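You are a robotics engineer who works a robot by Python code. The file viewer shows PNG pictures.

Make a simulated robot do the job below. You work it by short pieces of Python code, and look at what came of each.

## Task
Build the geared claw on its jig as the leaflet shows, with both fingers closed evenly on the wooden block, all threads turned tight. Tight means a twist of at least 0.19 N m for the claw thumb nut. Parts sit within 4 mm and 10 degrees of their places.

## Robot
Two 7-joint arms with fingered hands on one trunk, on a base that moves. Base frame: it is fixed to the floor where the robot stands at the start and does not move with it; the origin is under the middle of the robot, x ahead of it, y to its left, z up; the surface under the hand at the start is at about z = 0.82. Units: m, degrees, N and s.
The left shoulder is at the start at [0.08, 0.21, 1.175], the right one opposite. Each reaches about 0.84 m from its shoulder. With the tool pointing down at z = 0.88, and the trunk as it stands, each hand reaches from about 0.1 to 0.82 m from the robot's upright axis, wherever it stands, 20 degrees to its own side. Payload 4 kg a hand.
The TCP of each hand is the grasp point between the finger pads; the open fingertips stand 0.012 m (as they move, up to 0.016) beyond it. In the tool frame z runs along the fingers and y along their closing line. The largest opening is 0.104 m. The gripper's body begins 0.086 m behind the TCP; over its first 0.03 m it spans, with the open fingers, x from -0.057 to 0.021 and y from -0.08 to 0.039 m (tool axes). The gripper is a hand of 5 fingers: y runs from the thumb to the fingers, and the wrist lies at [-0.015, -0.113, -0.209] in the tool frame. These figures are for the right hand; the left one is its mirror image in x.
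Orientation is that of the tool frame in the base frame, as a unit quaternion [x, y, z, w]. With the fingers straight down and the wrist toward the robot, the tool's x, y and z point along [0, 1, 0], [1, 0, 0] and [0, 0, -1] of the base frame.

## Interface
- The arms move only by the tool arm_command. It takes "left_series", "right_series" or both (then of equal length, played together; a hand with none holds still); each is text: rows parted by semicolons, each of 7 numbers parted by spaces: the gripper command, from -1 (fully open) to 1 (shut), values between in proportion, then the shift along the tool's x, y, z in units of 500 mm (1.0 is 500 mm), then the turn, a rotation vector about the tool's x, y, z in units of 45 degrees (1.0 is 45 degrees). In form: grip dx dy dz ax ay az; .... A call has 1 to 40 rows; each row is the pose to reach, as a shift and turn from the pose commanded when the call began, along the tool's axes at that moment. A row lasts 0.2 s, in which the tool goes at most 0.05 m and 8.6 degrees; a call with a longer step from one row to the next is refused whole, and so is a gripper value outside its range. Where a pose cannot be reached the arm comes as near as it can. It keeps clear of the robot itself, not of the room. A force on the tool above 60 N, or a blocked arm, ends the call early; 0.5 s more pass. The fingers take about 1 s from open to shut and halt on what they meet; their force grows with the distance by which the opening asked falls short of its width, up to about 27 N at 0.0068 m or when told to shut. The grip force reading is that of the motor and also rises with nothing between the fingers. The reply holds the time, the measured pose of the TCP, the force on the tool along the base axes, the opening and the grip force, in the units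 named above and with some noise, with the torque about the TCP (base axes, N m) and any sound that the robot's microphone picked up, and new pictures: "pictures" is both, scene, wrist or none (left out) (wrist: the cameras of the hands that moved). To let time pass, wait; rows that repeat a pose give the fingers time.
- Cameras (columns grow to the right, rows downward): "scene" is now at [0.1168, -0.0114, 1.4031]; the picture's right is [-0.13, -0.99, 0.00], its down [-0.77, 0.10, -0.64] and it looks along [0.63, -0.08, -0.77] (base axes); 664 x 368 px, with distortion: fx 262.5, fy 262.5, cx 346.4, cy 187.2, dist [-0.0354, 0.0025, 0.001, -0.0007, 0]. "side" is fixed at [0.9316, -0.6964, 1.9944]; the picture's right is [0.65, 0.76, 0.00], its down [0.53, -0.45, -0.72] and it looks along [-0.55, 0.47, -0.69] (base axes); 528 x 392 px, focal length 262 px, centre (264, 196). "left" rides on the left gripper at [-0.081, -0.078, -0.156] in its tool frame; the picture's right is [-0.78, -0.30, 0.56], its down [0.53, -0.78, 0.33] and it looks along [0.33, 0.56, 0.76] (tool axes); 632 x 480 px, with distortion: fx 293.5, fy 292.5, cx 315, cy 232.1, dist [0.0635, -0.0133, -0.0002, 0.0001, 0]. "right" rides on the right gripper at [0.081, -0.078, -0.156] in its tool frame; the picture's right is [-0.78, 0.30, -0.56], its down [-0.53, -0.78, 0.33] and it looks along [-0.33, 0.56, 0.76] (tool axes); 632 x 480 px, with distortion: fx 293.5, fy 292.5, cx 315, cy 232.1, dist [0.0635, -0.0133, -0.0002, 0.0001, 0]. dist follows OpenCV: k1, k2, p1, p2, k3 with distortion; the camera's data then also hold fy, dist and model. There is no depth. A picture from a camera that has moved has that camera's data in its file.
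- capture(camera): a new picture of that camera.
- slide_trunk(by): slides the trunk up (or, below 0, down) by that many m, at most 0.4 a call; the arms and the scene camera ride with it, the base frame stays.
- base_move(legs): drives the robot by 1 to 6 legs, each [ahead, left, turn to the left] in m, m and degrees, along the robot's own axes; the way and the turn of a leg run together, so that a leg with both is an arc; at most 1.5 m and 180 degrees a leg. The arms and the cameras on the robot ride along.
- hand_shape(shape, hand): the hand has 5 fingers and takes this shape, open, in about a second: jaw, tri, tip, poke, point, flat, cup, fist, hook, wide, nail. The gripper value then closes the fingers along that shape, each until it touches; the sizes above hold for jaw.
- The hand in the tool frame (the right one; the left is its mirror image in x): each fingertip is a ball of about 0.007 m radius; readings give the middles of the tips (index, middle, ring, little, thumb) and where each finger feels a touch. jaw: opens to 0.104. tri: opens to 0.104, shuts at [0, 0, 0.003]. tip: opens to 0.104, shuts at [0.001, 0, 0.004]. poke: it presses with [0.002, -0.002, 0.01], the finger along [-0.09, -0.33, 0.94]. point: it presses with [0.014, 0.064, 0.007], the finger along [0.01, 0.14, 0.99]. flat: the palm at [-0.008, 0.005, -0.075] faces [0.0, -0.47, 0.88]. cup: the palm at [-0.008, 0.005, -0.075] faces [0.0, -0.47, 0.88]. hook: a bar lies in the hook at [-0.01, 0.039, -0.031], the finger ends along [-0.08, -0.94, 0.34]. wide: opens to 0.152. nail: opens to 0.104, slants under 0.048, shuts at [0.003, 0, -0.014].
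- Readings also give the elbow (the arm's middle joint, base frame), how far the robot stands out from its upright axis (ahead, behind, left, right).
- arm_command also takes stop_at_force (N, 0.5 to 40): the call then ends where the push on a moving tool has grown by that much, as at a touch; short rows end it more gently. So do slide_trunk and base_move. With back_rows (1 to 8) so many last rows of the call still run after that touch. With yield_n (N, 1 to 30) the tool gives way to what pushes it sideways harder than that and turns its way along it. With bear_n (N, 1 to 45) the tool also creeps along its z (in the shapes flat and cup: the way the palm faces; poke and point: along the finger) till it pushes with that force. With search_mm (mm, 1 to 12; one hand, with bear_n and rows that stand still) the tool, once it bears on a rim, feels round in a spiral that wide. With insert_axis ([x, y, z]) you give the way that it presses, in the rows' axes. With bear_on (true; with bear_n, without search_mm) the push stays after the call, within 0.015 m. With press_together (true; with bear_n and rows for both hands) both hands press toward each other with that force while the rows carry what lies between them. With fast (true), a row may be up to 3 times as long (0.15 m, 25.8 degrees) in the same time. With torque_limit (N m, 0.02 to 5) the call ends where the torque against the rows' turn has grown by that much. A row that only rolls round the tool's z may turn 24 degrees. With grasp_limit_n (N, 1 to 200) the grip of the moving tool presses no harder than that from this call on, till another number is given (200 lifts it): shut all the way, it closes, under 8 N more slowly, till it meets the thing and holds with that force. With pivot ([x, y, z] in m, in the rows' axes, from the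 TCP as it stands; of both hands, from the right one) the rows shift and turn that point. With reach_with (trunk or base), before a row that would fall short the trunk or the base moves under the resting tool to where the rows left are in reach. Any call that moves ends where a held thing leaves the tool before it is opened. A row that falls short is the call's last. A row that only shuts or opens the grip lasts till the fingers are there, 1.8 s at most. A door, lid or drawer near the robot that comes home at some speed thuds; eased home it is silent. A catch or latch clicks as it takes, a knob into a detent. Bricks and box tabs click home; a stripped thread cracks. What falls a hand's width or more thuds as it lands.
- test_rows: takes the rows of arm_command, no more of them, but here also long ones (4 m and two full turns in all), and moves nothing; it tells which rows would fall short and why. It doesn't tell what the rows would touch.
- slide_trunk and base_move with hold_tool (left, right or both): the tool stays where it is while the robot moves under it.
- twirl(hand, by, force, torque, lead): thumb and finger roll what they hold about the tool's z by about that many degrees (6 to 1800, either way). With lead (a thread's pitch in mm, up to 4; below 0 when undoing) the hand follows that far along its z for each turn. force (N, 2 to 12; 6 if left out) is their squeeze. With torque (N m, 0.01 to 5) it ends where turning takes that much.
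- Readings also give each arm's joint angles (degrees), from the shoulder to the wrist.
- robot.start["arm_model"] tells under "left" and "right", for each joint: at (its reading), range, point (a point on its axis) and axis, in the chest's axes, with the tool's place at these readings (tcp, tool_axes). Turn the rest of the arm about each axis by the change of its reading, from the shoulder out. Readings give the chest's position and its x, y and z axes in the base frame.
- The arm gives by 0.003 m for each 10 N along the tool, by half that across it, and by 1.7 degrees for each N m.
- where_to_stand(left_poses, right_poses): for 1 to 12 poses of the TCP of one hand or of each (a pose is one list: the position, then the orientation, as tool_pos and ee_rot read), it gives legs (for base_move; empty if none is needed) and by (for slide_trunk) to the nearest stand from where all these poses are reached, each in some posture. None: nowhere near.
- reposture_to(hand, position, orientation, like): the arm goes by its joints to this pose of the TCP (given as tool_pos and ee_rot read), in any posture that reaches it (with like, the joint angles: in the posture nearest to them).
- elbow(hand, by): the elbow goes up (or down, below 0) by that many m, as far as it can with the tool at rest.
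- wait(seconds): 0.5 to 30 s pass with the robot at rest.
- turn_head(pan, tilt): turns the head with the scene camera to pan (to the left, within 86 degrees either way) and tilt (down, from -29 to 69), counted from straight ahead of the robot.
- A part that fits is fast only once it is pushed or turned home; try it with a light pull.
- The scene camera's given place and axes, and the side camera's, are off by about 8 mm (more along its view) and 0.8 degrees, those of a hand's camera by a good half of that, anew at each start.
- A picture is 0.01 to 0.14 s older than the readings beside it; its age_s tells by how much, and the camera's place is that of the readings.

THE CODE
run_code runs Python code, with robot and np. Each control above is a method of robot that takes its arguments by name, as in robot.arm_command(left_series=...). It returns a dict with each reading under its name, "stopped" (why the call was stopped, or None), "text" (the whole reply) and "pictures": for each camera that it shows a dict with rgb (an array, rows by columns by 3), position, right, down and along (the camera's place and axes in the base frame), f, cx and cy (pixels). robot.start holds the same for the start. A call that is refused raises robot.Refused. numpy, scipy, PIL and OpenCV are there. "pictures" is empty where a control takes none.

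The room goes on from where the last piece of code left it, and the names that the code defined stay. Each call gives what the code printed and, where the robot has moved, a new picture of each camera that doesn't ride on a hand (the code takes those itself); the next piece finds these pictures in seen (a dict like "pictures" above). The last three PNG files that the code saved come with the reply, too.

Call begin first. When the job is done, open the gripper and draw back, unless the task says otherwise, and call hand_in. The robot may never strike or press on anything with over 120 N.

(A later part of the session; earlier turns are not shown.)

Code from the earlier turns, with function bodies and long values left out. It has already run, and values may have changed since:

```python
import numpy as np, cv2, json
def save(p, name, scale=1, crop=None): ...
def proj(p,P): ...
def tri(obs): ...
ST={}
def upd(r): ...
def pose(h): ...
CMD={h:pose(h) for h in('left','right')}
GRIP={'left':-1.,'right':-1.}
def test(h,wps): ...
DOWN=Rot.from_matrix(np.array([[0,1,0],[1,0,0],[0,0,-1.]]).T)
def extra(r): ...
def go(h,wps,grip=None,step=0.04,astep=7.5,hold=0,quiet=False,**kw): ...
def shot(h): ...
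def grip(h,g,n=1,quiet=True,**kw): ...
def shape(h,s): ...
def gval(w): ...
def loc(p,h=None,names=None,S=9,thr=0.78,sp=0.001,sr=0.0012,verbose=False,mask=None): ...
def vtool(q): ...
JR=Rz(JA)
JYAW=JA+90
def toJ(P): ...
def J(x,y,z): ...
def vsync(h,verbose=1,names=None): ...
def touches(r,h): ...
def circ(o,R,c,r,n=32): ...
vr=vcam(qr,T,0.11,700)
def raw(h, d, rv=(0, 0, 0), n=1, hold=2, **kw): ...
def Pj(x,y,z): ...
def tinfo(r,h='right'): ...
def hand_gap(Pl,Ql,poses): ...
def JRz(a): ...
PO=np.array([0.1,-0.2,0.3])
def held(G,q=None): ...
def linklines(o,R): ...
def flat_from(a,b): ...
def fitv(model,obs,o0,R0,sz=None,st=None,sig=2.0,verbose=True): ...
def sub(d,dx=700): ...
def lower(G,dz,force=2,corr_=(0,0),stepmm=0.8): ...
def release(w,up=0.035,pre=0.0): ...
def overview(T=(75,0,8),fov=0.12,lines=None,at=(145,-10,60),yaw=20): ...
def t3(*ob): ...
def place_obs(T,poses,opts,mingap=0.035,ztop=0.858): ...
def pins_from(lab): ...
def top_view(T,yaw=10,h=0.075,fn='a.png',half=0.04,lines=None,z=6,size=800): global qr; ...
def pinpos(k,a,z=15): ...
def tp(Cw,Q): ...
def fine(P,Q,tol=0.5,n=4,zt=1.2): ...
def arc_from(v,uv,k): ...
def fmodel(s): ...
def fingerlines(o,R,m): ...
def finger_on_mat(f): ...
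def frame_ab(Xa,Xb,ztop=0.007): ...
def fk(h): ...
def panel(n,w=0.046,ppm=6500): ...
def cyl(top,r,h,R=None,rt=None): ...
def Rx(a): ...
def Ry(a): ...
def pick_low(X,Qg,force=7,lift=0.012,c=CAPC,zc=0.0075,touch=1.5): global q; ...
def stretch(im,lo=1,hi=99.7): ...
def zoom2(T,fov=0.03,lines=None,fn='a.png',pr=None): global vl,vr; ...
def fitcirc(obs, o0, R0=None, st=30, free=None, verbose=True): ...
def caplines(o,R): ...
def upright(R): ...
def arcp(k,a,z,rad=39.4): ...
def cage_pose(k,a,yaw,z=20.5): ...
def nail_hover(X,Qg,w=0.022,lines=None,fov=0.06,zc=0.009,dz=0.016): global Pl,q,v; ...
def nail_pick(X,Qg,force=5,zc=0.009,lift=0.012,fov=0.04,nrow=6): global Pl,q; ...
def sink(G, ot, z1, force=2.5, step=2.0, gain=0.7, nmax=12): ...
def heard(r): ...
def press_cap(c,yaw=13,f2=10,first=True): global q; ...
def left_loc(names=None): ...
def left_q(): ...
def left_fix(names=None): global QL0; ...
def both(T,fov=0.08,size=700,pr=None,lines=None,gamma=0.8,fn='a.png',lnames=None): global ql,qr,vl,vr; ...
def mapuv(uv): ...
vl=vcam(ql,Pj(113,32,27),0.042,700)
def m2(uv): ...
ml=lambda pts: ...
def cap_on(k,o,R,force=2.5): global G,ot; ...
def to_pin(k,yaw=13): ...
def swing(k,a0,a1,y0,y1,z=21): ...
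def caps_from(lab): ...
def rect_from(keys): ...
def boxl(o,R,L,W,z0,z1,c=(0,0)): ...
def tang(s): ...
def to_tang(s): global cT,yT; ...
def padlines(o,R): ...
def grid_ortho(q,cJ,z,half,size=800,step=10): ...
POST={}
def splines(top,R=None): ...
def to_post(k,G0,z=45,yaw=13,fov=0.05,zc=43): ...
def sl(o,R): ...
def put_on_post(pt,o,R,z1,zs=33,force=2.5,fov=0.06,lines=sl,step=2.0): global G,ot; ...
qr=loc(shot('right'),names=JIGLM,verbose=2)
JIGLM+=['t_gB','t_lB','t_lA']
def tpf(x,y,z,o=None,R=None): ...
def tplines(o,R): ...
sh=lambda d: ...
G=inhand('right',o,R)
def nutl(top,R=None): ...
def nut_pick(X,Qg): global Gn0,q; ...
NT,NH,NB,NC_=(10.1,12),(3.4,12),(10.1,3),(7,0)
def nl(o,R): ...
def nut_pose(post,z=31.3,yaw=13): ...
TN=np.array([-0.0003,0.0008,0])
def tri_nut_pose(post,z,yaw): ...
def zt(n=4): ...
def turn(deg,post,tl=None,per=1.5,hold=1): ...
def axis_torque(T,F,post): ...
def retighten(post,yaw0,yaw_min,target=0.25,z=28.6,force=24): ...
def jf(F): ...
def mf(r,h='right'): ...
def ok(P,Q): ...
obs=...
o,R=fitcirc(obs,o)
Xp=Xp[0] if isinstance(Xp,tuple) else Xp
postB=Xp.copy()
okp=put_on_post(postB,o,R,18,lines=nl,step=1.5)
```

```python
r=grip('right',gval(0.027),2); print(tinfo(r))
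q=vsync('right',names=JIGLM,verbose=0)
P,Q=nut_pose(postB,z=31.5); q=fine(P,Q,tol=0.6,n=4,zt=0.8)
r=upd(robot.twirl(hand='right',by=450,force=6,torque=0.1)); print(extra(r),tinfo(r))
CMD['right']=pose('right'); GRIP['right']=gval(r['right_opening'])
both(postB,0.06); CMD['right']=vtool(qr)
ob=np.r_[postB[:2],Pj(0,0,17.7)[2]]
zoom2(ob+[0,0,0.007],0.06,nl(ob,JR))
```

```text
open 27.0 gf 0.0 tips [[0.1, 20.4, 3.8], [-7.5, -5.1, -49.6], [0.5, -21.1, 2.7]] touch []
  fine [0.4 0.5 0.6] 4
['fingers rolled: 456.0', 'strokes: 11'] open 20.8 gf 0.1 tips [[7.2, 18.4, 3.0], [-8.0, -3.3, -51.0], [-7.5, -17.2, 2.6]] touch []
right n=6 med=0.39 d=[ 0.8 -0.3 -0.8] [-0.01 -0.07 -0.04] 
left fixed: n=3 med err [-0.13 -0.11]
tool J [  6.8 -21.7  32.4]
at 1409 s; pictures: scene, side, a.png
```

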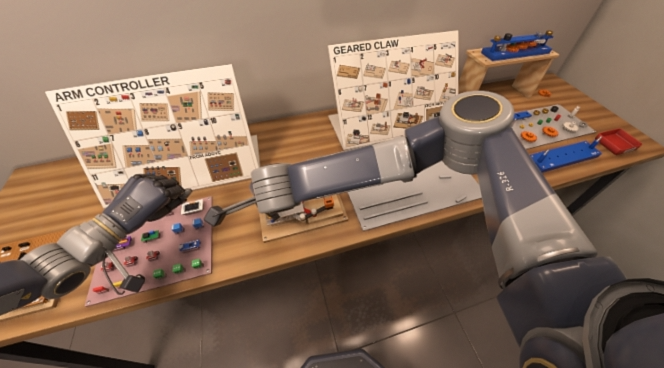

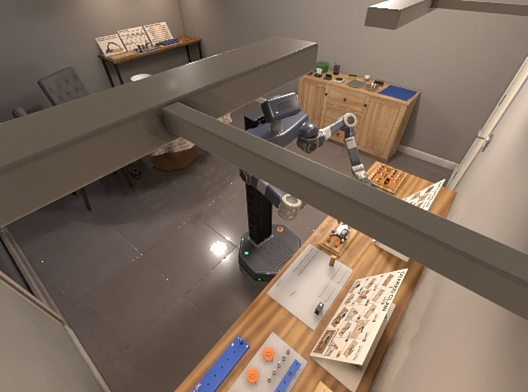

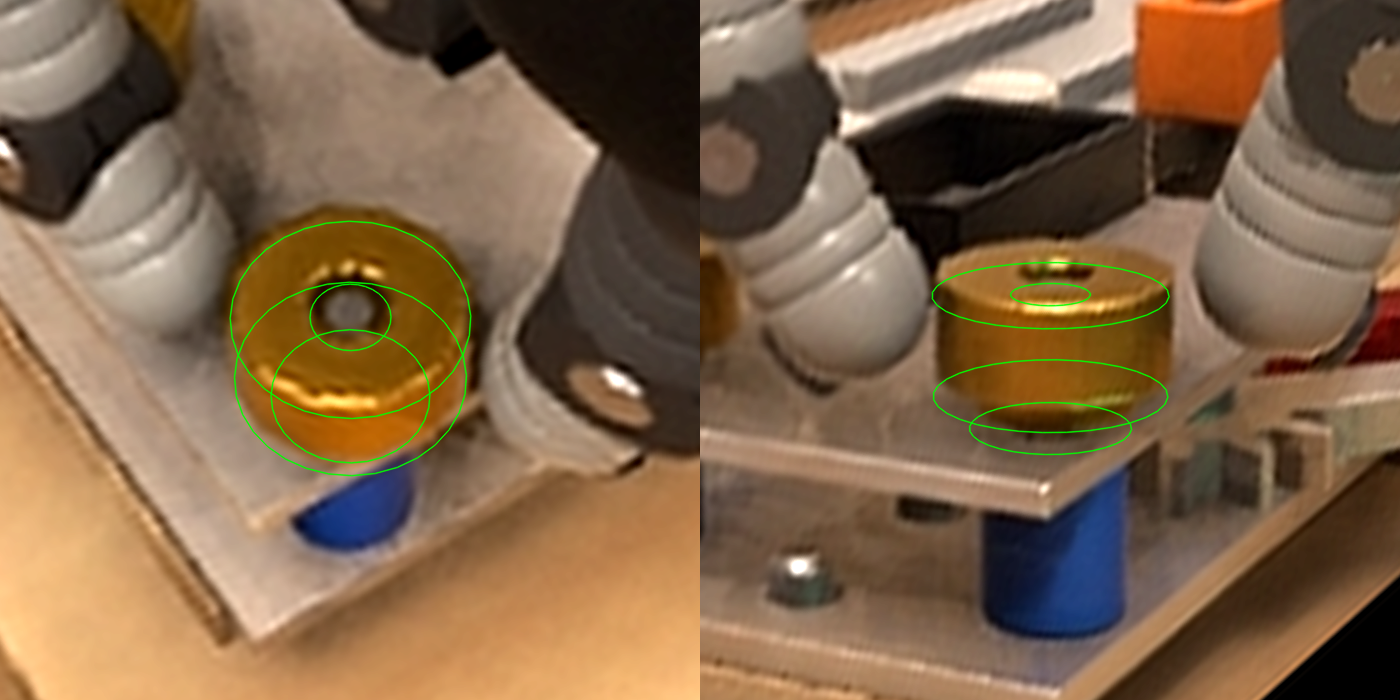

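```python
def rundown(post,z=31.0,by=450):
    global q,r
    r=grip('right',gval(0.027),2)
    q=vsync('right',names=JIGLM,verbose=0)
    P,Q=nut_pose(post,z=z); q=fine(P,Q,tol=0.6,n=4,zt=0.8)
    r=upd(robot.twirl(hand='right',by=by,force=6,torque=0.1)); print(extra(r),tinfo(r))
    CMD['right']=pose('right'); GRIP['right']=gval(r['right_opening'])
    both(post,0.06); CMD['right']=vtool(qr)
    ob=np.r_[post[:2],Pj(0,0,17.7)[2]]
    zoom2(ob+[0,0,0.007],0.06,nl(ob,JR))
rundown(postB,30.8)
```

```text
fine [0.4 0.3 0.8] 1
['fingers rolled: 453.0', 'strokes: 11'] open 14.8 gf 0.0 tips [[6.8, 17.3, 4.3], [-8.1, -2.7, -51.5], [-7.3, -16.8, 3.3]] touch []
right n=6 med=0.42 d=[-0.2  0.8 -0.8] [-0.01 -0.07 -0.04] 
left fixed: n=3 med err [-0.14 -0.19]
tool J [  6.4 -22.1  31.8]
at 1435 s; pictures: scene, side, a.png
```

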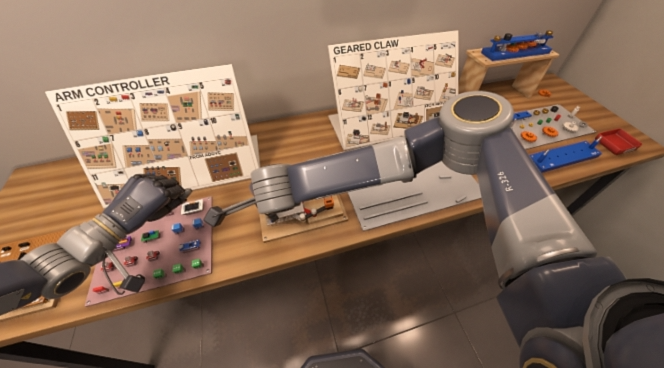

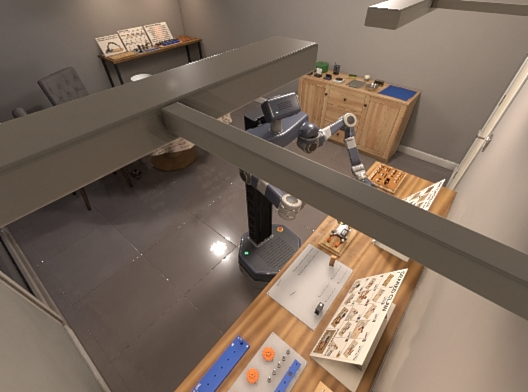

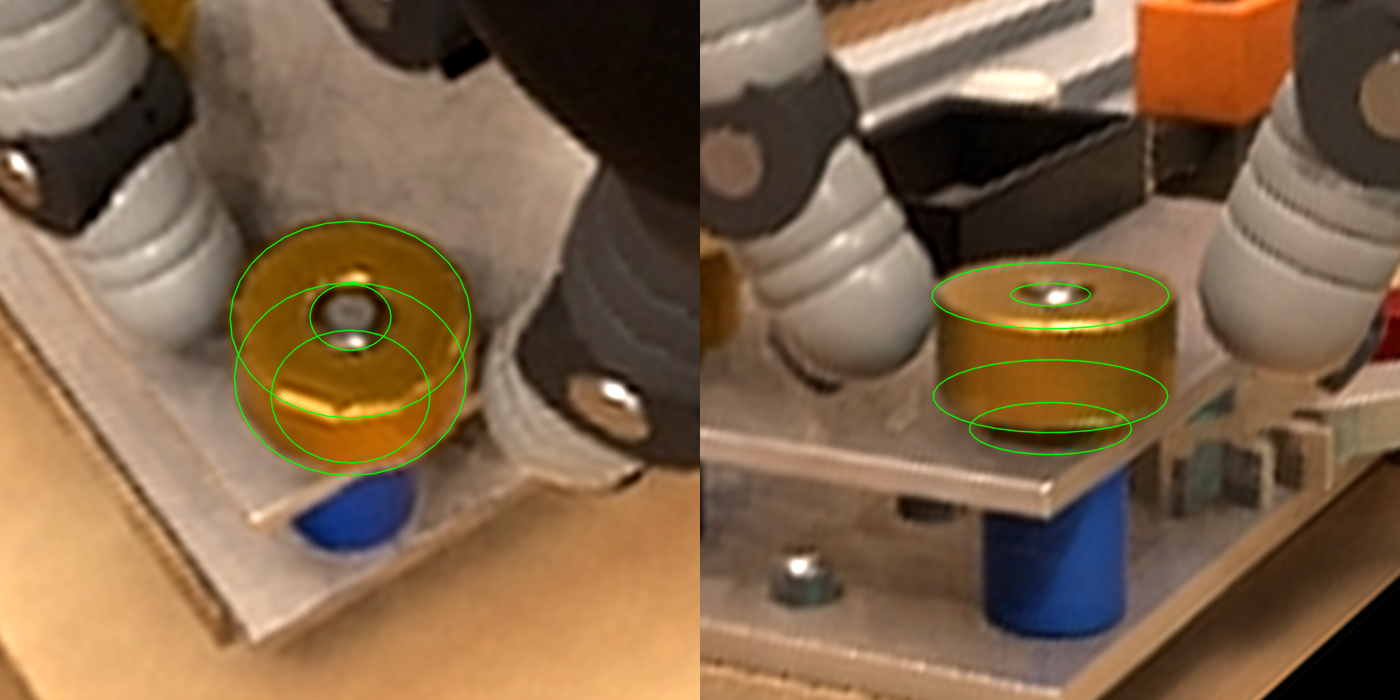

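```python
rundown(postB,30.0)
```

```text
fine [-0.1 -0.1 -0.4] 1
['fingers rolled: 161.0', 'strokes: 4', 'stopped: the twist at the wrist rose to the torque asked for'] open 37.7 gf 0.1 tips [[-1.1, 25.6, 4.1], [-8.0, -2.9, -46.9], [-0.9, -26.8, 2.9]] touch []
right n=6 med=0.39 d=[ 1.7  0.6 -0.7] [ 0.02 -0.09 -0.12] 
left fixed: n=2 med err [ 0.46 -0.06]
tool J [  1.  -22.3  32. ]
at 1458 s; pictures: scene, side, a.png
```

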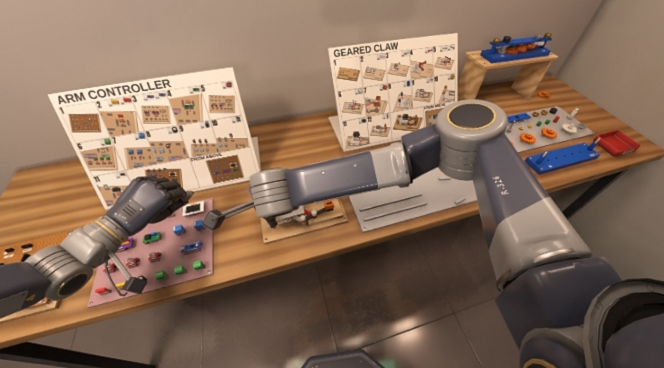

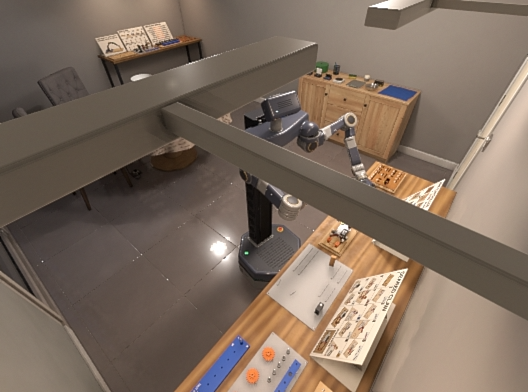

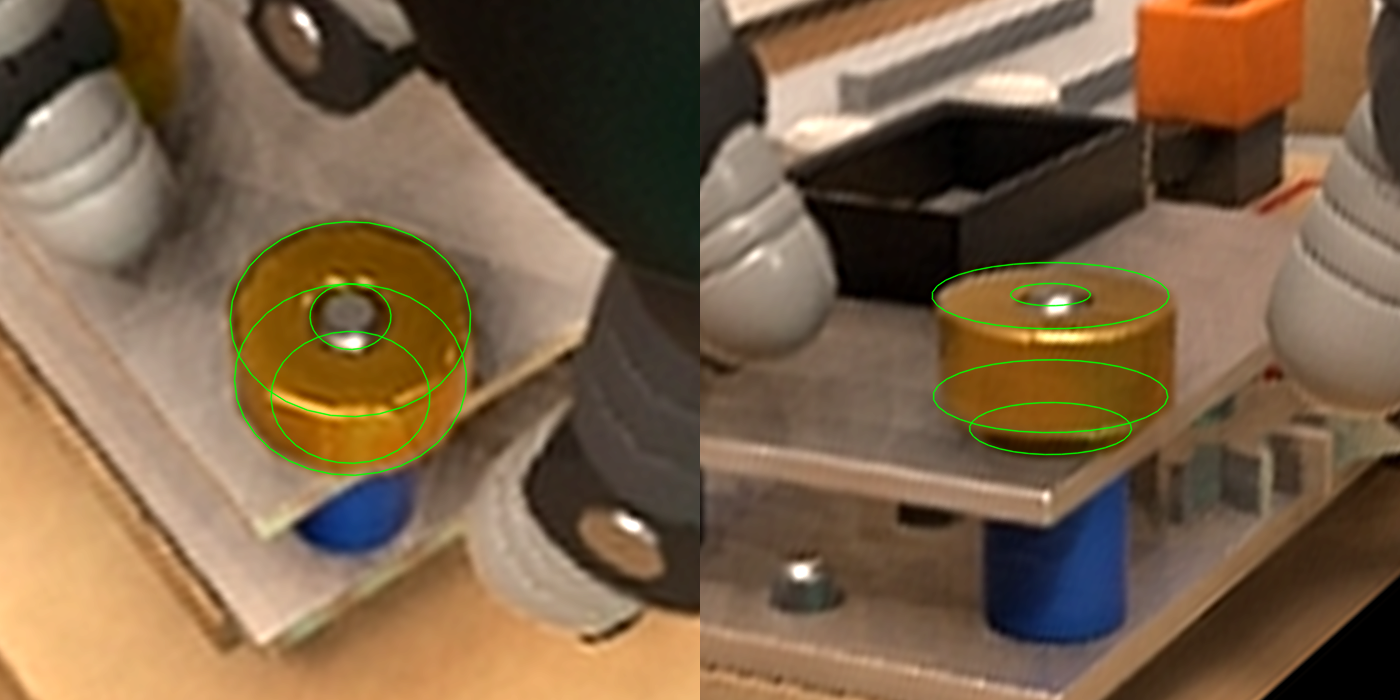

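```python
print(TN)
r=raw('right',np.array([0,0,0.03]),n=4,hold=0)
r=grip('right',gval(0.03),1,grasp_limit_n=200)
shape('right','tri'); grip('right',gval(0.028),3)
P,Q=tri_nut_pose(postB,45,45)
print(test('right',[(P,Q)]).split('\n')[0])
go('right',[(P,Q)],hold=2,quiet=True,step=0.01,astep=5)
q=vsync('right',names=JIGLM)
P,Q=tri_nut_pose(postB,32,45)
go('right',[(P,Q)],hold=2,quiet=True,step=0.004,astep=5)
q=fine(P,Q,tol=0.5,n=4,zt=0.8)
print(tinfo(ST))
both(postB,0.08)
```

```text
[-0.0003  0.0008  0.    ]
every row is in reach
right n=4 med=0.28 d=[ 0.9  0.6 -1.3] [-0.02 -0.04  0.06] 
  fine [0.7 0.7 0. ] 4
open 28.2 gf 0.0 tips [[8.4, 20.7, 4.0], [-9.0, 20.8, 3.4], [0.1, -21.8, 2.6]] touch []
right n=3 med=0.23 d=[-0.1  0.5 -1.7] [0.01 0.01 0.  ] 
left fixed: n=4 med err [-0.1  -0.15]
tool J [  7.2 -22.7  32.3]
at 1469 s; pictures: scene, side, a.png
```

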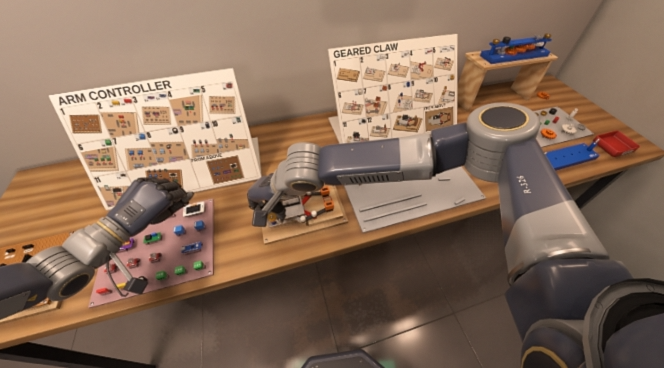

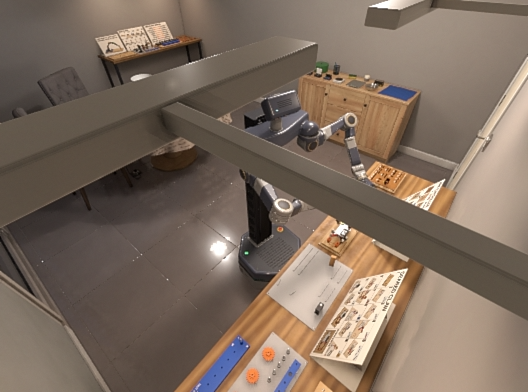

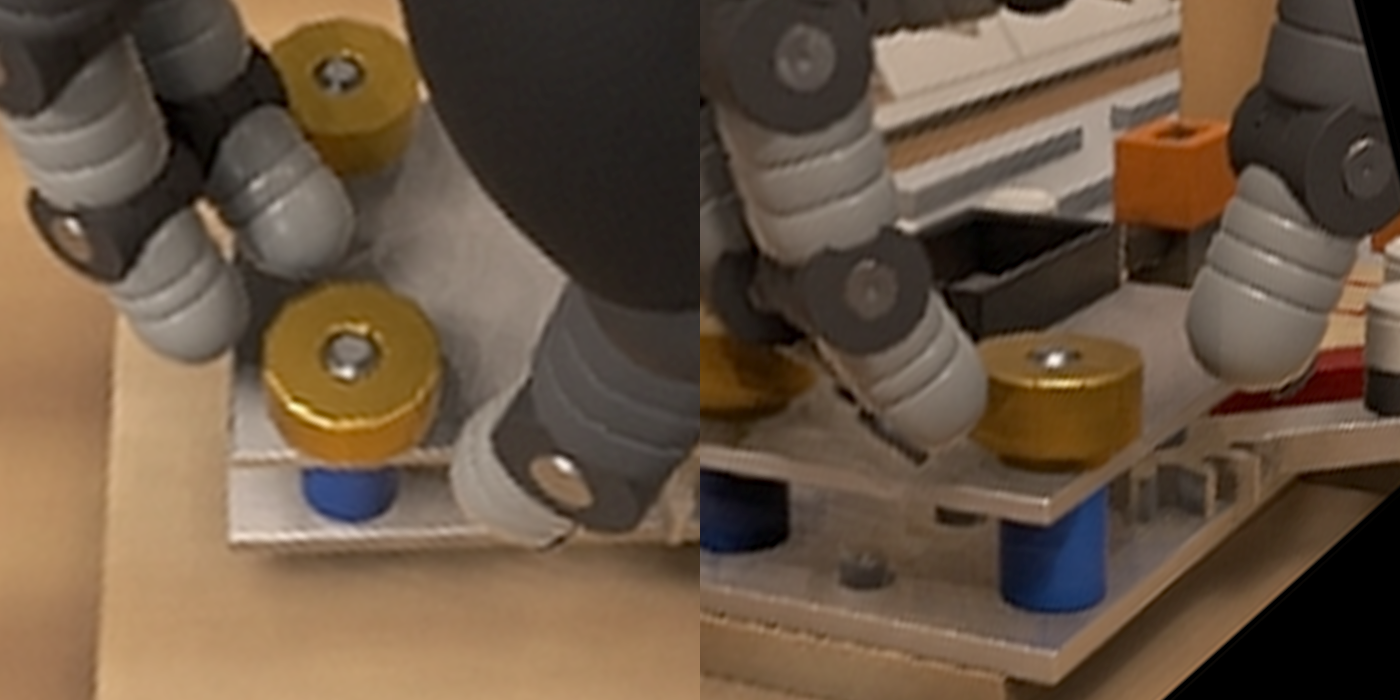

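```python
def tf(F): return np.round(pose('right')[1].inv().apply(F),1)
r=raw('right',np.array([0,0,-0.004]),n=8,hold=1,stop_at_force=2); print(r['stopped'],tinfo(r))
q=vsync('right',names=JIGLM,verbose=0); print(np.round(toJ(CMD['right'][0])-PO,1), np.round(Q.inv().apply(CMD['right'][0]-P)*1000,1))
Tf,Ff,r=zt(6); print('free',np.round(Tf,3),tf(Ff))
r=grip('right',1,4,grasp_limit_n=20); print(tinfo(r))
T,F,r=zt(4); print(np.round(T,3),tf(F),round(axis_torque(T,F,postB),3))
both(postB,0.07)
```

```text
None open 28.2 gf 0.1 tips [[8.4, 20.7, 4.0], [-9.0, 20.8, 3.4], [0.1, -21.8, 2.6]] touch []
[  6.9 -23.7  27.3] [-0.  -0.7  4.7]
free [-0.005 -0.007 -0.007] [ 0.1  0.2 -0.3]
open 15.0 gf 14.0 tips [[8.0, 13.8, 3.1], [-10.0, 14.0, 3.5], [0.5, -8.8, 1.5]] touch ['right_touch: [[0.0058, 0.0107, 0.004], [-0.0069, 0.0117, 0.0031], -, -, [0.0, -0.0058, 0.0021]]']
[ 0.008 -0.01  -0.048] [ 1.1 -0.  -0.6] -0.05
right n=3 med=0.18 d=[ 0.6  0.8 -0.7] [ 0.   -0.    0.03] 
left fixed: n=3 med err [ 0.08 -0.26]
tool J [  7.  -23.4  27.8]
at 1477 s; pictures: scene, side, a.png
```

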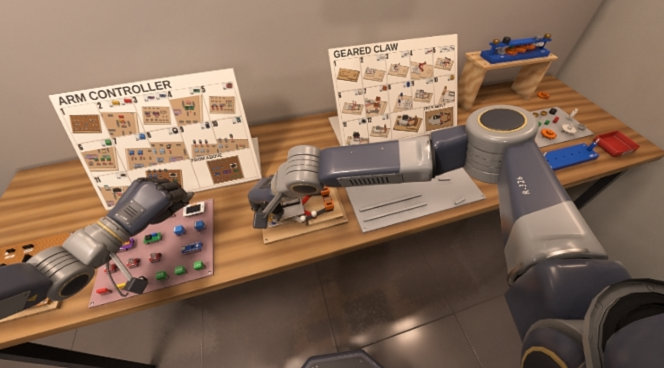

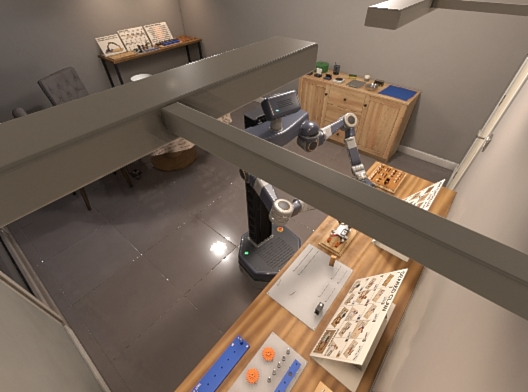

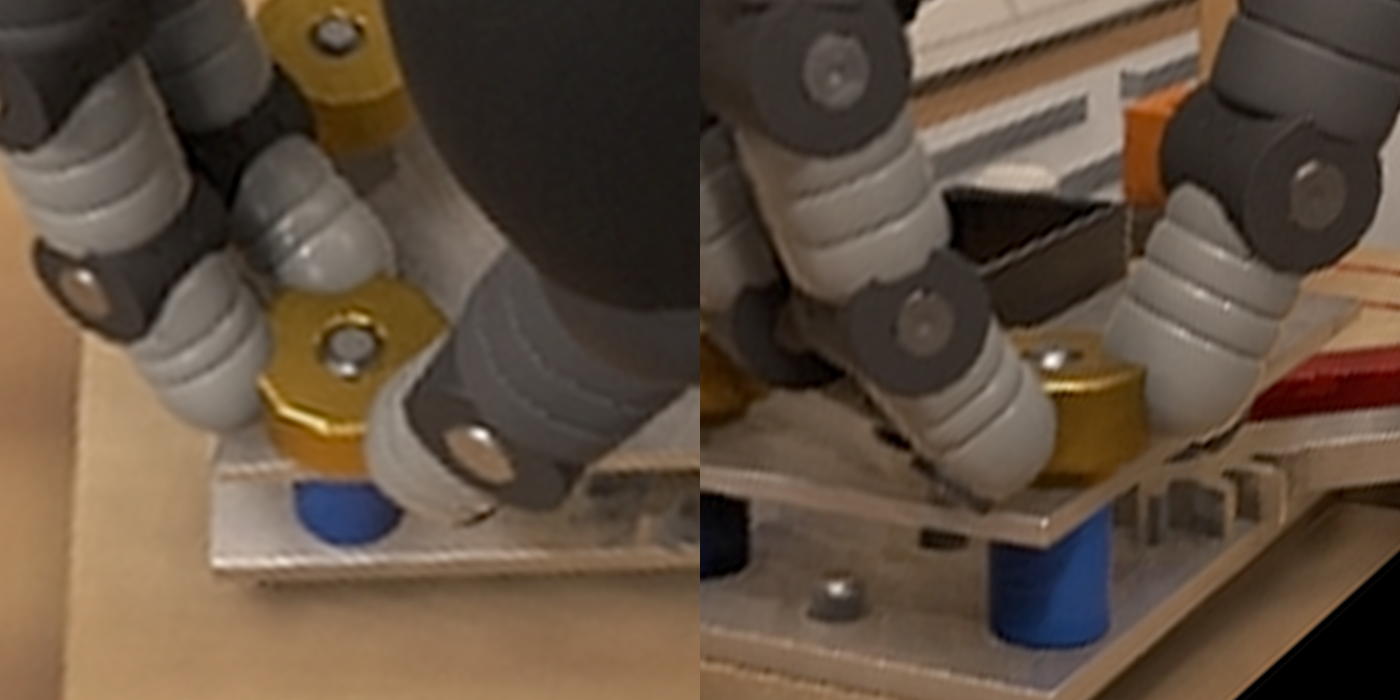

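```python
def cur_yaw(): return (pose('right')[1]*DOWN.inv()).as_euler('ZYX',degrees=True)[0]-JYAW
def tighten(post,yaw_min,target=0.25,step=4,nmax=20,T0=0.0):
    best=-1
    for i in range(nmax):
        if cur_yaw()<yaw_min+step: print('range end'); return best
        r=turn(step,post,tl=0.3); ex=[e for e in extra(r) if 'joints' not in e]
        T,F,r=zt(4); tz=axis_torque(T,F,post)-T0; tips=np.array(r['right_fingertips'])*1000; f=tf(F)
        print('yaw %.1f Tz %.3f (raw %.3f)'%(cur_yaw(),tz,T[2]),f,'gf %.1f'%r['right_grasp_force'],np.round(tips[[0,1,4]],1).tolist(),ex)
        if ex: return best
        if tz>target: print('target'); return tz
        if tz<best-0.035: print('drop'); return best
        best=max(best,tz)
        if np.hypot(f[0],f[1])>5 or abs(tips[4][0])>5.5: print('abort: side'); return best
    return best
b=tighten(postB,-10,0.25,nmax=7,T0=Tf[2])
```

```text
yaw 41.4 Tz -0.011 (raw -0.010) [ 2.7  0.5 -0.2] gf 20.6 [[8.9, 13.0, 3.1], [-8.0, 14.3, 2.6], [-1.9, -8.1, 2.5]] []
yaw 37.5 Tz 0.041 (raw 0.037) [ 1.   1.5 -0.1] gf 14.0 [[8.6, 12.6, 3.2], [-7.5, 15.2, 1.9], [-1.0, -10.5, 2.3]] []
yaw 33.9 Tz 0.102 (raw 0.103) [ 2.3  1.7 -0.1] gf 19.2 [[7.8, 12.5, 3.2], [-8.7, 14.8, 3.1], [-0.5, -8.7, 2.5]] []
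yaw 29.8 Tz 0.126 (raw 0.125) [ 3.3  0.4 -0.1] gf 19.9 [[7.4, 12.2, 3.1], [-8.7, 14.8, 3.1], [-0.5, -8.7, 2.5]] []
yaw 25.7 Tz 0.159 (raw 0.163) [ 4.5  1.1 -0.2] gf 19.8 [[8.4, 13.5, 3.4], [-8.7, 14.8, 3.1], [0.9, -8.9, 1.7]] []
yaw 21.8 Tz 0.180 (raw 0.180) [ 3.7 -0.2  0. ] gf 19.6 [[8.2, 13.3, 2.2], [-8.7, 14.8, 3.1], [0.1, -8.7, 2.8]] []
yaw 17.5 Tz 0.142 (raw 0.140) [ 2.8  0.5 -0.2] gf 19.9 [[8.0, 11.6, 2.4], [-8.7, 14.8, 3.1], [-1.0, -8.8, 2.0]] []
drop
at 1494 s; pictures: scene, side
```

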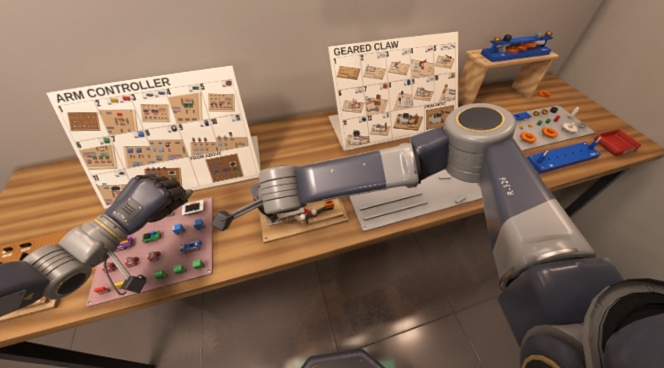

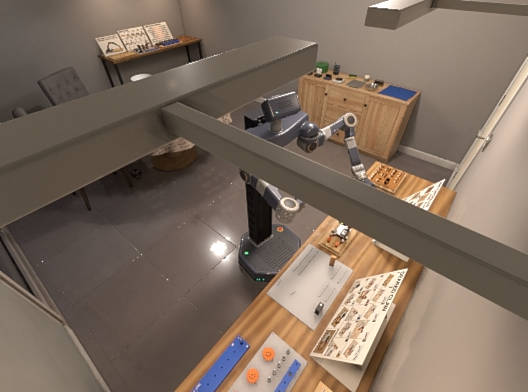

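```python
import cv2
def nut_top(q,post,z=29.7,n=400,span=0.03):
    c=np.r_[post[:2],Pj(0,0,z)[2]]; u=(np.arange(n)-n/2+0.5)*span/n
    Xs=c+JR.apply(np.c_[np.tile(u,n),np.repeat(-u,n),np.zeros(n*n)])
    uv=proj(q,Xs).astype(np.float32).reshape(n,n,2)
    im=cv2.remap(np.ascontiguousarray(q['rgb']),uv[...,0],uv[...,1],cv2.INTER_CUBIC)
    return stretch(im)
def tighten(post,yaw_min,target=0.25,step=4,nmax=20,T0=0.0,drop=0.05,side=6):
    best=-1; global IMS
    IMS=[nut_top(loc(shot('right'),names=JIGLM),post)]
    res=None
    for i in range(nmax):
        if cur_yaw()<yaw_min+step: print('range end'); break
        r=turn(step,post,tl=0.3); ex=[e for e in extra(r) if 'joints' not in e]
        T,F,r=zt(4); tz=axis_torque(T,F,post)-T0; tips=np.array(r['right_fingertips'])*1000; f=tf(F)
        IMS.append(nut_top(loc(shot('right'),names=JIGLM),post))
        print('yaw %.1f Tz %.3f (raw %.3f)'%(cur_yaw(),tz,T[2]),f,'gf %.1f'%r['right_grasp_force'],np.round(tips[[0,1,4]],1).tolist(),[np.round(np.array(t)*1000,1).tolist() for t in eval(touches(r,'right')[0].split(': ')[1].replace('-,','None,').replace('-]','None]')) if t] if touches(r,'right') else None,ex)
        if ex: break
        if tz<best-drop: print('drop'); break
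        best=max(best,tz)
        if tz>target: print('target'); break
        if np.hypot(f[0],f[1])>side or abs(tips[4][0])>5: print('abort: side'); break
    ims=IMS[-8:]; ims+=[np.zeros_like(ims[0])]*((-len(ims))%4)
    save(np.vstack([np.hstack(ims[i:i+4]) for i in range(0,len(ims),4)]),'b.png')
    return best
b=tighten(postB,-10,0.25,nmax=3,T0=Tf[2])
both(postB,0.07)
```

```text
yaw 13.8 Tz 0.171 (raw 0.167) [ 3.5  0.6 -0.3] gf 20.2 [[8.0, 11.6, 2.4], [-8.7, 14.8, 3.1], [-1.0, -8.8, 2.0]] [[4.9, 10.2, 3.0], [-6.8, 12.3, 3.7], [-0.2, -5.8, 2.1]] []
yaw 9.9 Tz 0.200 (raw 0.198) [ 4.7  0.4 -0.5] gf 19.5 [[8.0, 11.6, 2.4], [-8.7, 14.8, 3.1], [-1.1, -8.9, 2.1]] [[4.6, 9.7, 3.1], [-6.7, 11.7, 3.7], [0.4, -5.4, 2.0]] []
yaw 6.0 Tz 0.200 (raw 0.205) [ 4.9  0.4 -0.8] gf 20.0 [[8.0, 11.6, 2.4], [-8.7, 14.8, 3.1], [-1.1, -8.9, 2.1]] [[5.4, 9.5, 2.3], [-6.6, 12.8, 2.9], [-0.2, -5.3, 1.9]] []
right n=8 med=0.43 d=[ 0.1  0.2 -1.9] [ 0.02 -0.09 -0.04] 
left fixed: n=3 med err [ 0.08 -0.52]
tool J [  4.7 -23.9  27.7]
at 1500 s; pictures: scene, side, b.png, a.png
```

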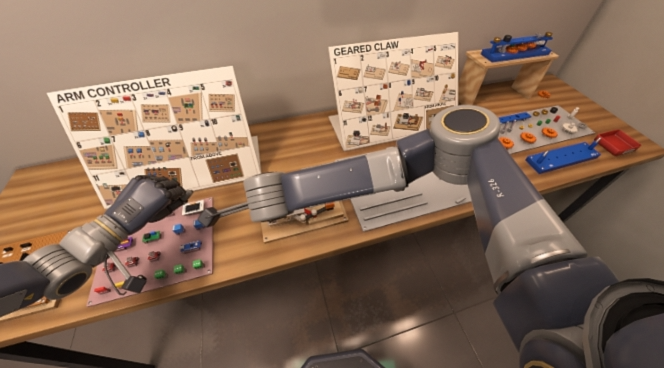

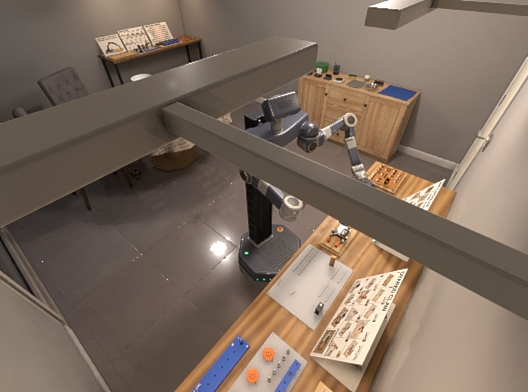

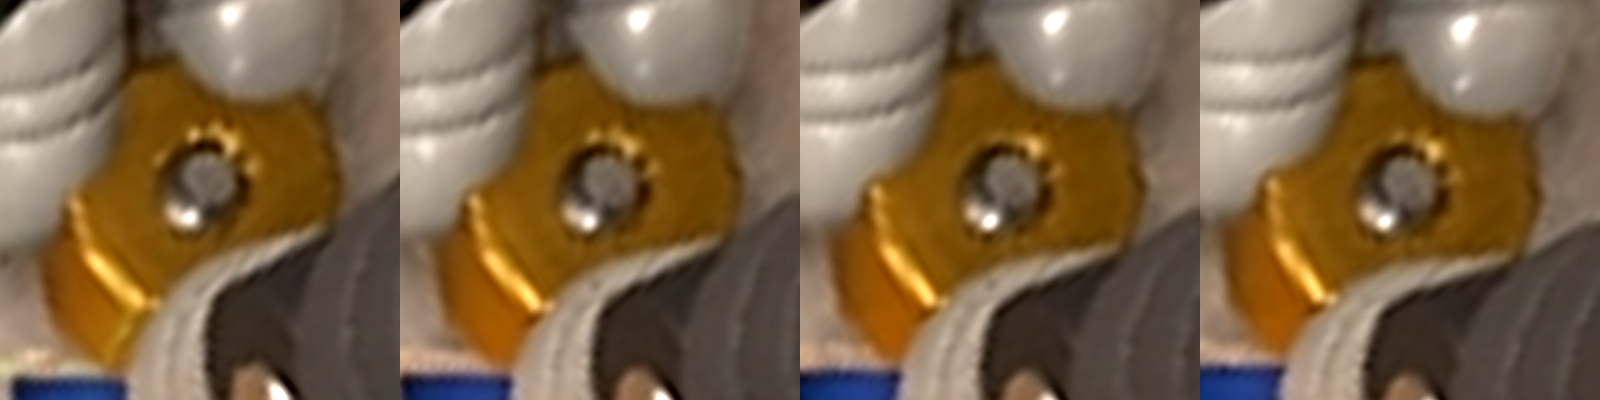

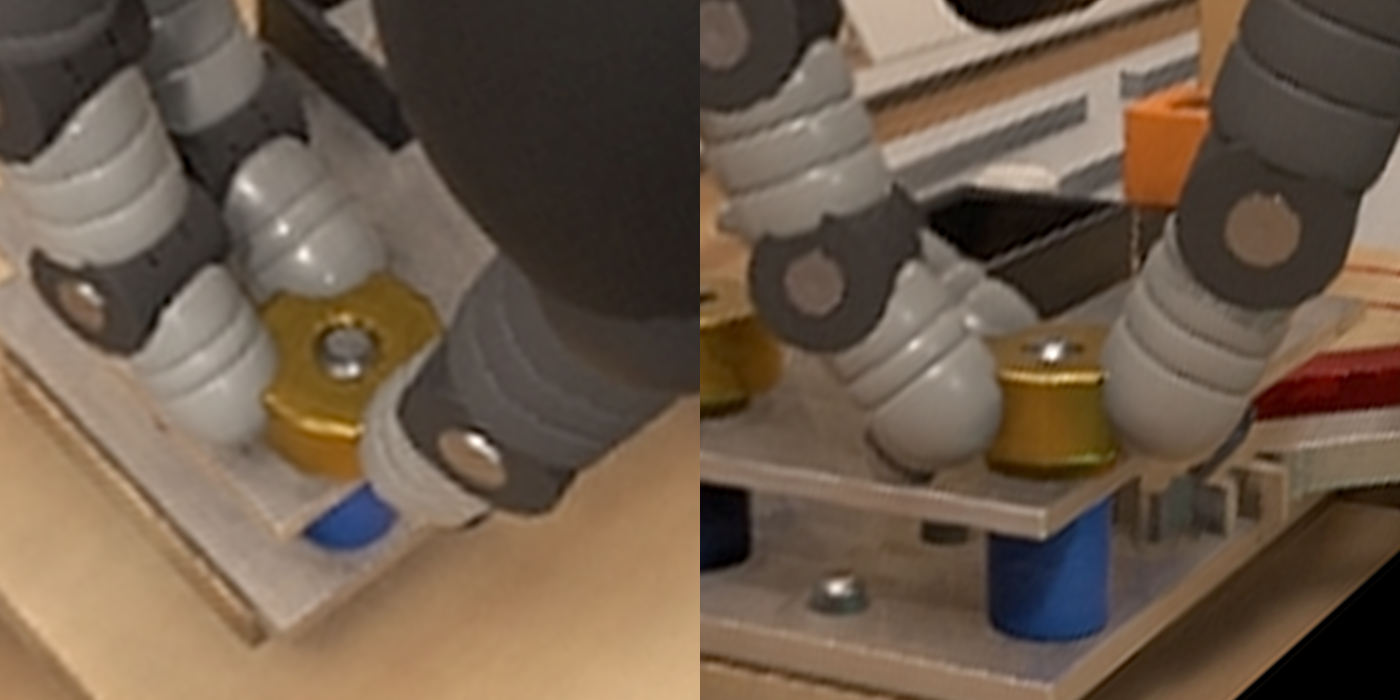

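```python
Pl,Ql=pose('left')
for yw in (0,-10,-20): print(yw,round(hand_gap(Pl,Ql,[tri_nut_pose(postB,28,yw)])*1000))
b=tighten(postB,-13,0.25,step=3.5,nmax=5,T0=Tf[2],side=7.5)
both(postB,0.07)
```

```text
0 71
-10 53
-20 40
yaw 2.3 Tz 0.216 (raw 0.220) [4.6 0.5 0. ] gf 19.7 [[8.0, 11.6, 2.4], [-8.7, 14.8, 3.1], [0.6, -10.1, 2.0]] [[5.2, 10.0, 3.2], [-7.7, 12.1, 2.5], [0.0, -6.8, 2.0]] []
yaw -1.1 Tz 0.216 (raw 0.220) [6.  0.8 1.5] gf 19.7 [[8.0, 11.6, 2.4], [-8.8, 15.3, 3.4], [0.6, -10.1, 2.0]] [[6.5, 10.4, 2.9], [-6.6, 11.8, 3.0], [0.8, -7.5, 2.4]] []
yaw -4.9 Tz 0.227 (raw 0.227) [ 5.1 -0.5 -0.2] gf 19.9 [[8.0, 11.6, 2.4], [-8.8, 15.3, 3.4], [0.6, -10.1, 2.0]] [[4.6, 10.1, 3.8], [-6.9, 12.2, 3.2], [0.1, -6.8, 1.9]] []
yaw -8.5 Tz 0.098 (raw 0.102) [ 9.3  4.7 -0. ] gf 20.2 [[8.0, 7.8, 1.5], [-9.3, 11.4, 3.1], [12.6, 3.8, -2.1]] [[-6.8, 8.1, 3.1]] []
drop
right n=17 med=0.22 d=[ 0.8 -1.2 -0. ] [-0.02  0.02  0.02] 
left fixed: n=3 med err [ 0.04 -0.92]
tool J [  4.1 -20.9  29.2]
at 1509 s; pictures: scene, side, b.png, a.png
```

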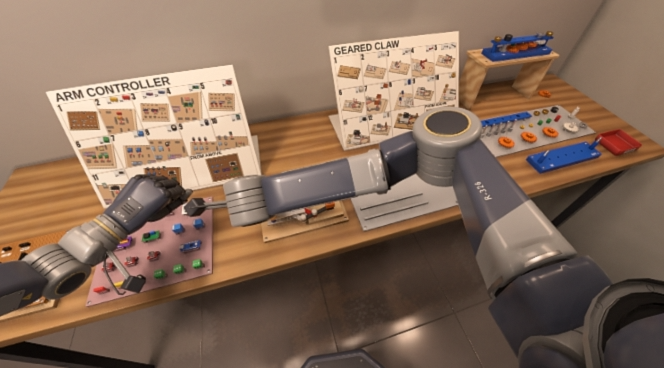

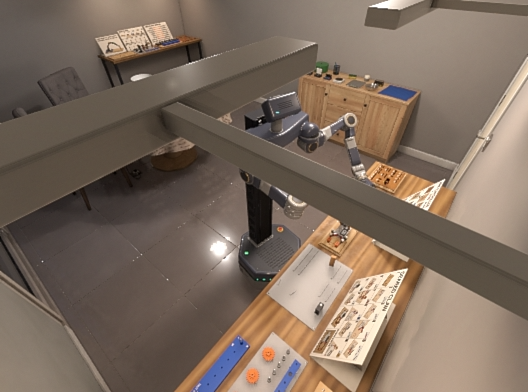

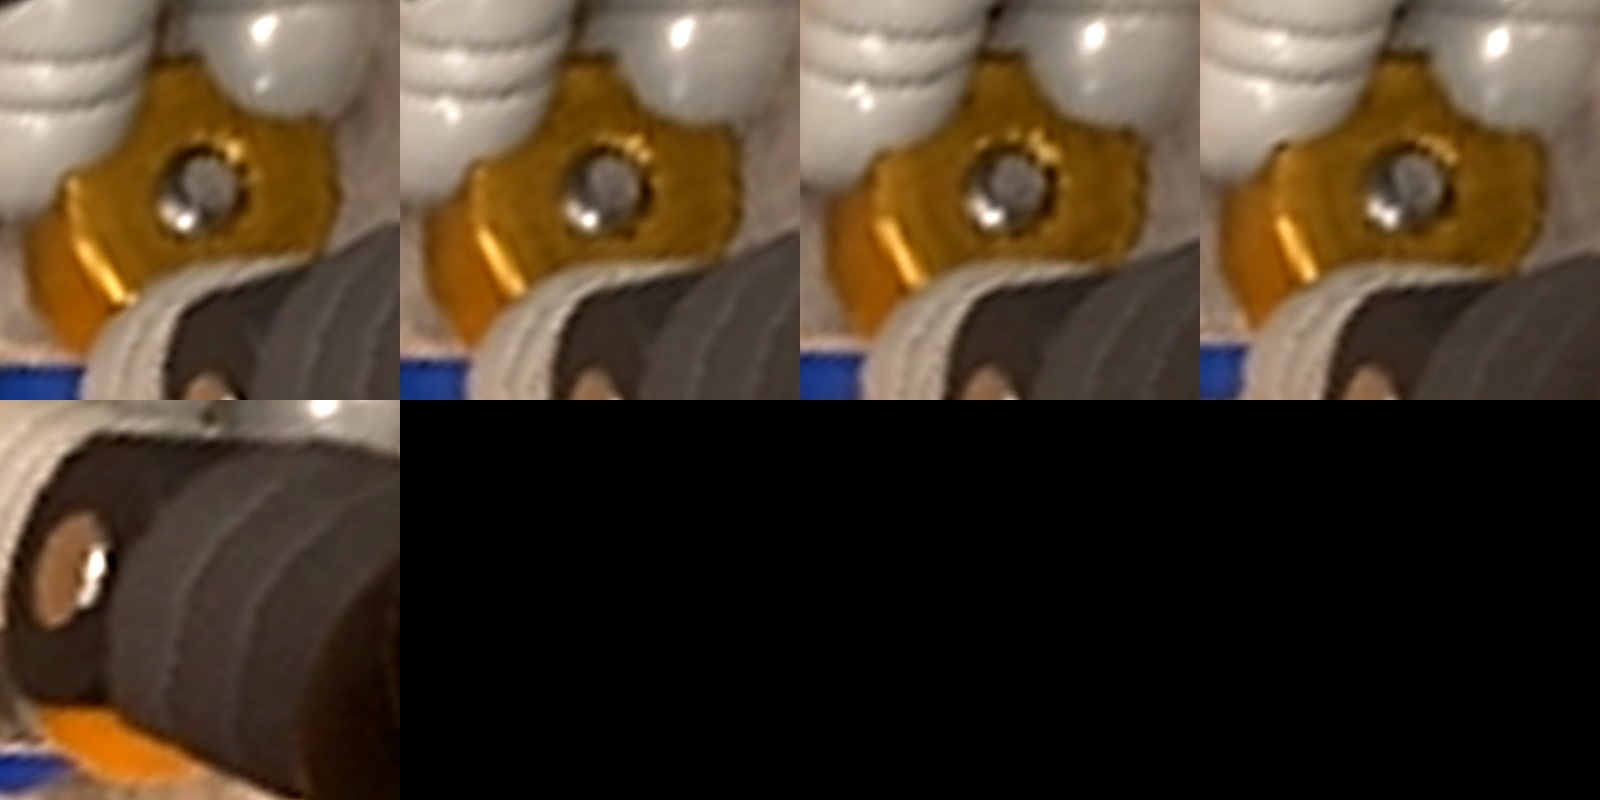

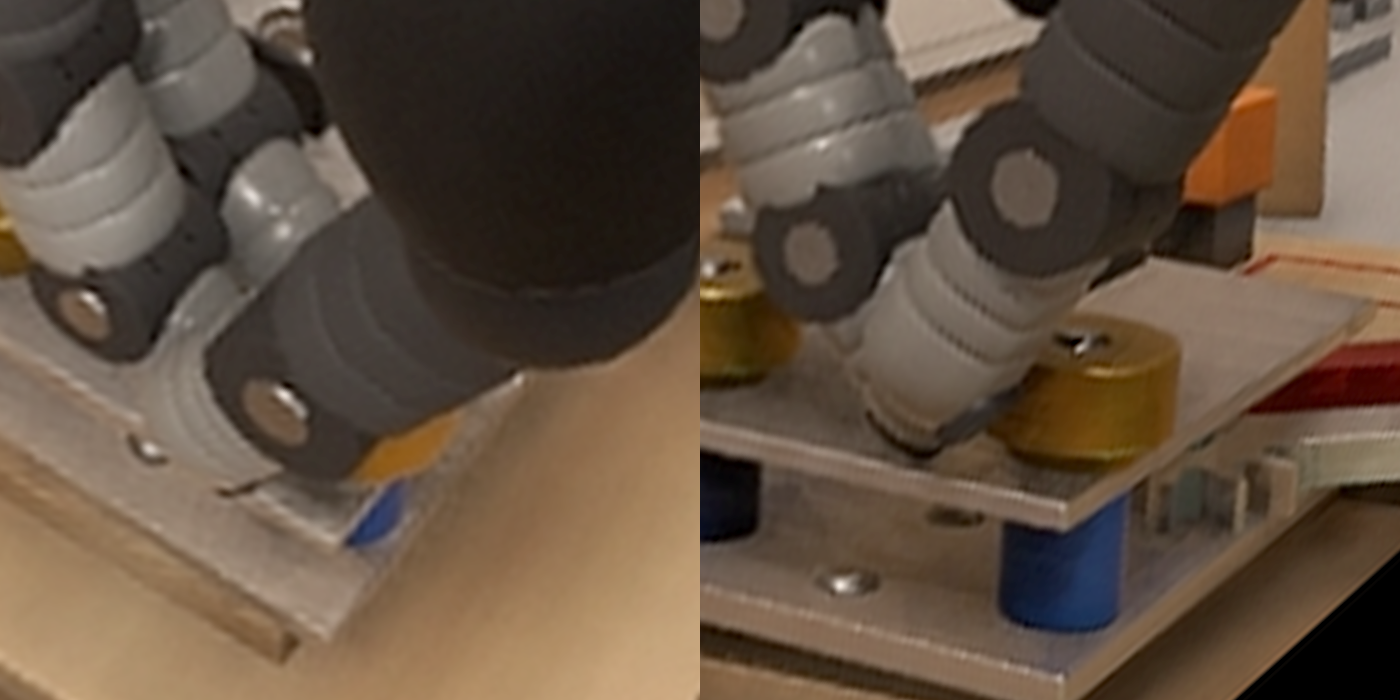

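```python
def unhook(dirj=(-0.85,0.5,0),n=12):
    r=grip('right',1,3,grasp_limit_n=4); print(tinfo(r),jf(mf(r)))
    CMD['right']=pose('right')
    for i in range(n):
        F=JR.inv().apply(mf(r))
        d=JR.apply(np.array(dirj)+[0,0,np.clip(F[2]*0.1,-0.3,0.0)])*0.0018
        r=raw('right',d,n=2,hold=2)
        if r['stopped']: CMD['right']=pose('right')
        F=jf(mf(r)); print(i,F,tinfo(r)[:75],r['stopped'] and 'stop')
        if np.linalg.norm(F)<1.0: break
        if np.linalg.norm(F)>14: print('force up'); break
unhook(n=6)
both(J(15,-10,15),fov=0.12,size=800)
```

```text
open 5.9 gf 4.6 tips [[9.2, 9.6, 2.6], [-9.3, 11.4, 3.1], [11.8, 2.6, -1.2]] touch ['right_touch: [-, [-0.0069, 0.0067, 0.004], -, -, [0.0088, 0.0011, 0.0025]]'] [-8.7  6.2  0.1]
0 [-7.7  5.3  2.4] open 4.1 gf 4.1 tips [[8.9, 9.0, 4.1], [-9.3, 11.4, 3.1], [11.0, 1.6, 0.2]] None
1 [-5.9  3.8  3.8] open 4.4 gf 4.0 tips [[7.8, 9.6, 4.2], [-9.3, 11.4, 3.1], [11.0, 1.6, 0.2]] None
2 [-4.9  3.   4.1] open 4.3 gf 4.0 tips [[7.8, 9.6, 4.2], [-9.3, 11.4, 3.1], [9.7, 0.1, -0.3]] None
3 [-3.5  2.8  2.5] open 4.4 gf 3.8 tips [[7.8, 9.6, 4.2], [-9.3, 11.4, 3.1], [8.7, 0.4, 0.6]]  None
4 [-2.9  2.6  4.4] open 4.1 gf 3.7 tips [[7.8, 9.6, 4.2], [-9.3, 11.4, 3.1], [7.3, 0.0, 0.1]]  None
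5 [-2.7  2.9  4.9] open 4.1 gf 3.8 tips [[7.8, 9.6, 4.2], [-9.3, 11.4, 3.1], [7.0, -0.3, 1.2]] None
right n=17 med=0.22 d=[ 0.6 -0.7 -2.1] [ 0.01 -0.08 -0.03] 
left fixed: n=2 med err [-0.03 -0.3 ]
tool J [ -2.5 -15.6  29.8]
at 1516 s; pictures: scene, side, a.png
```

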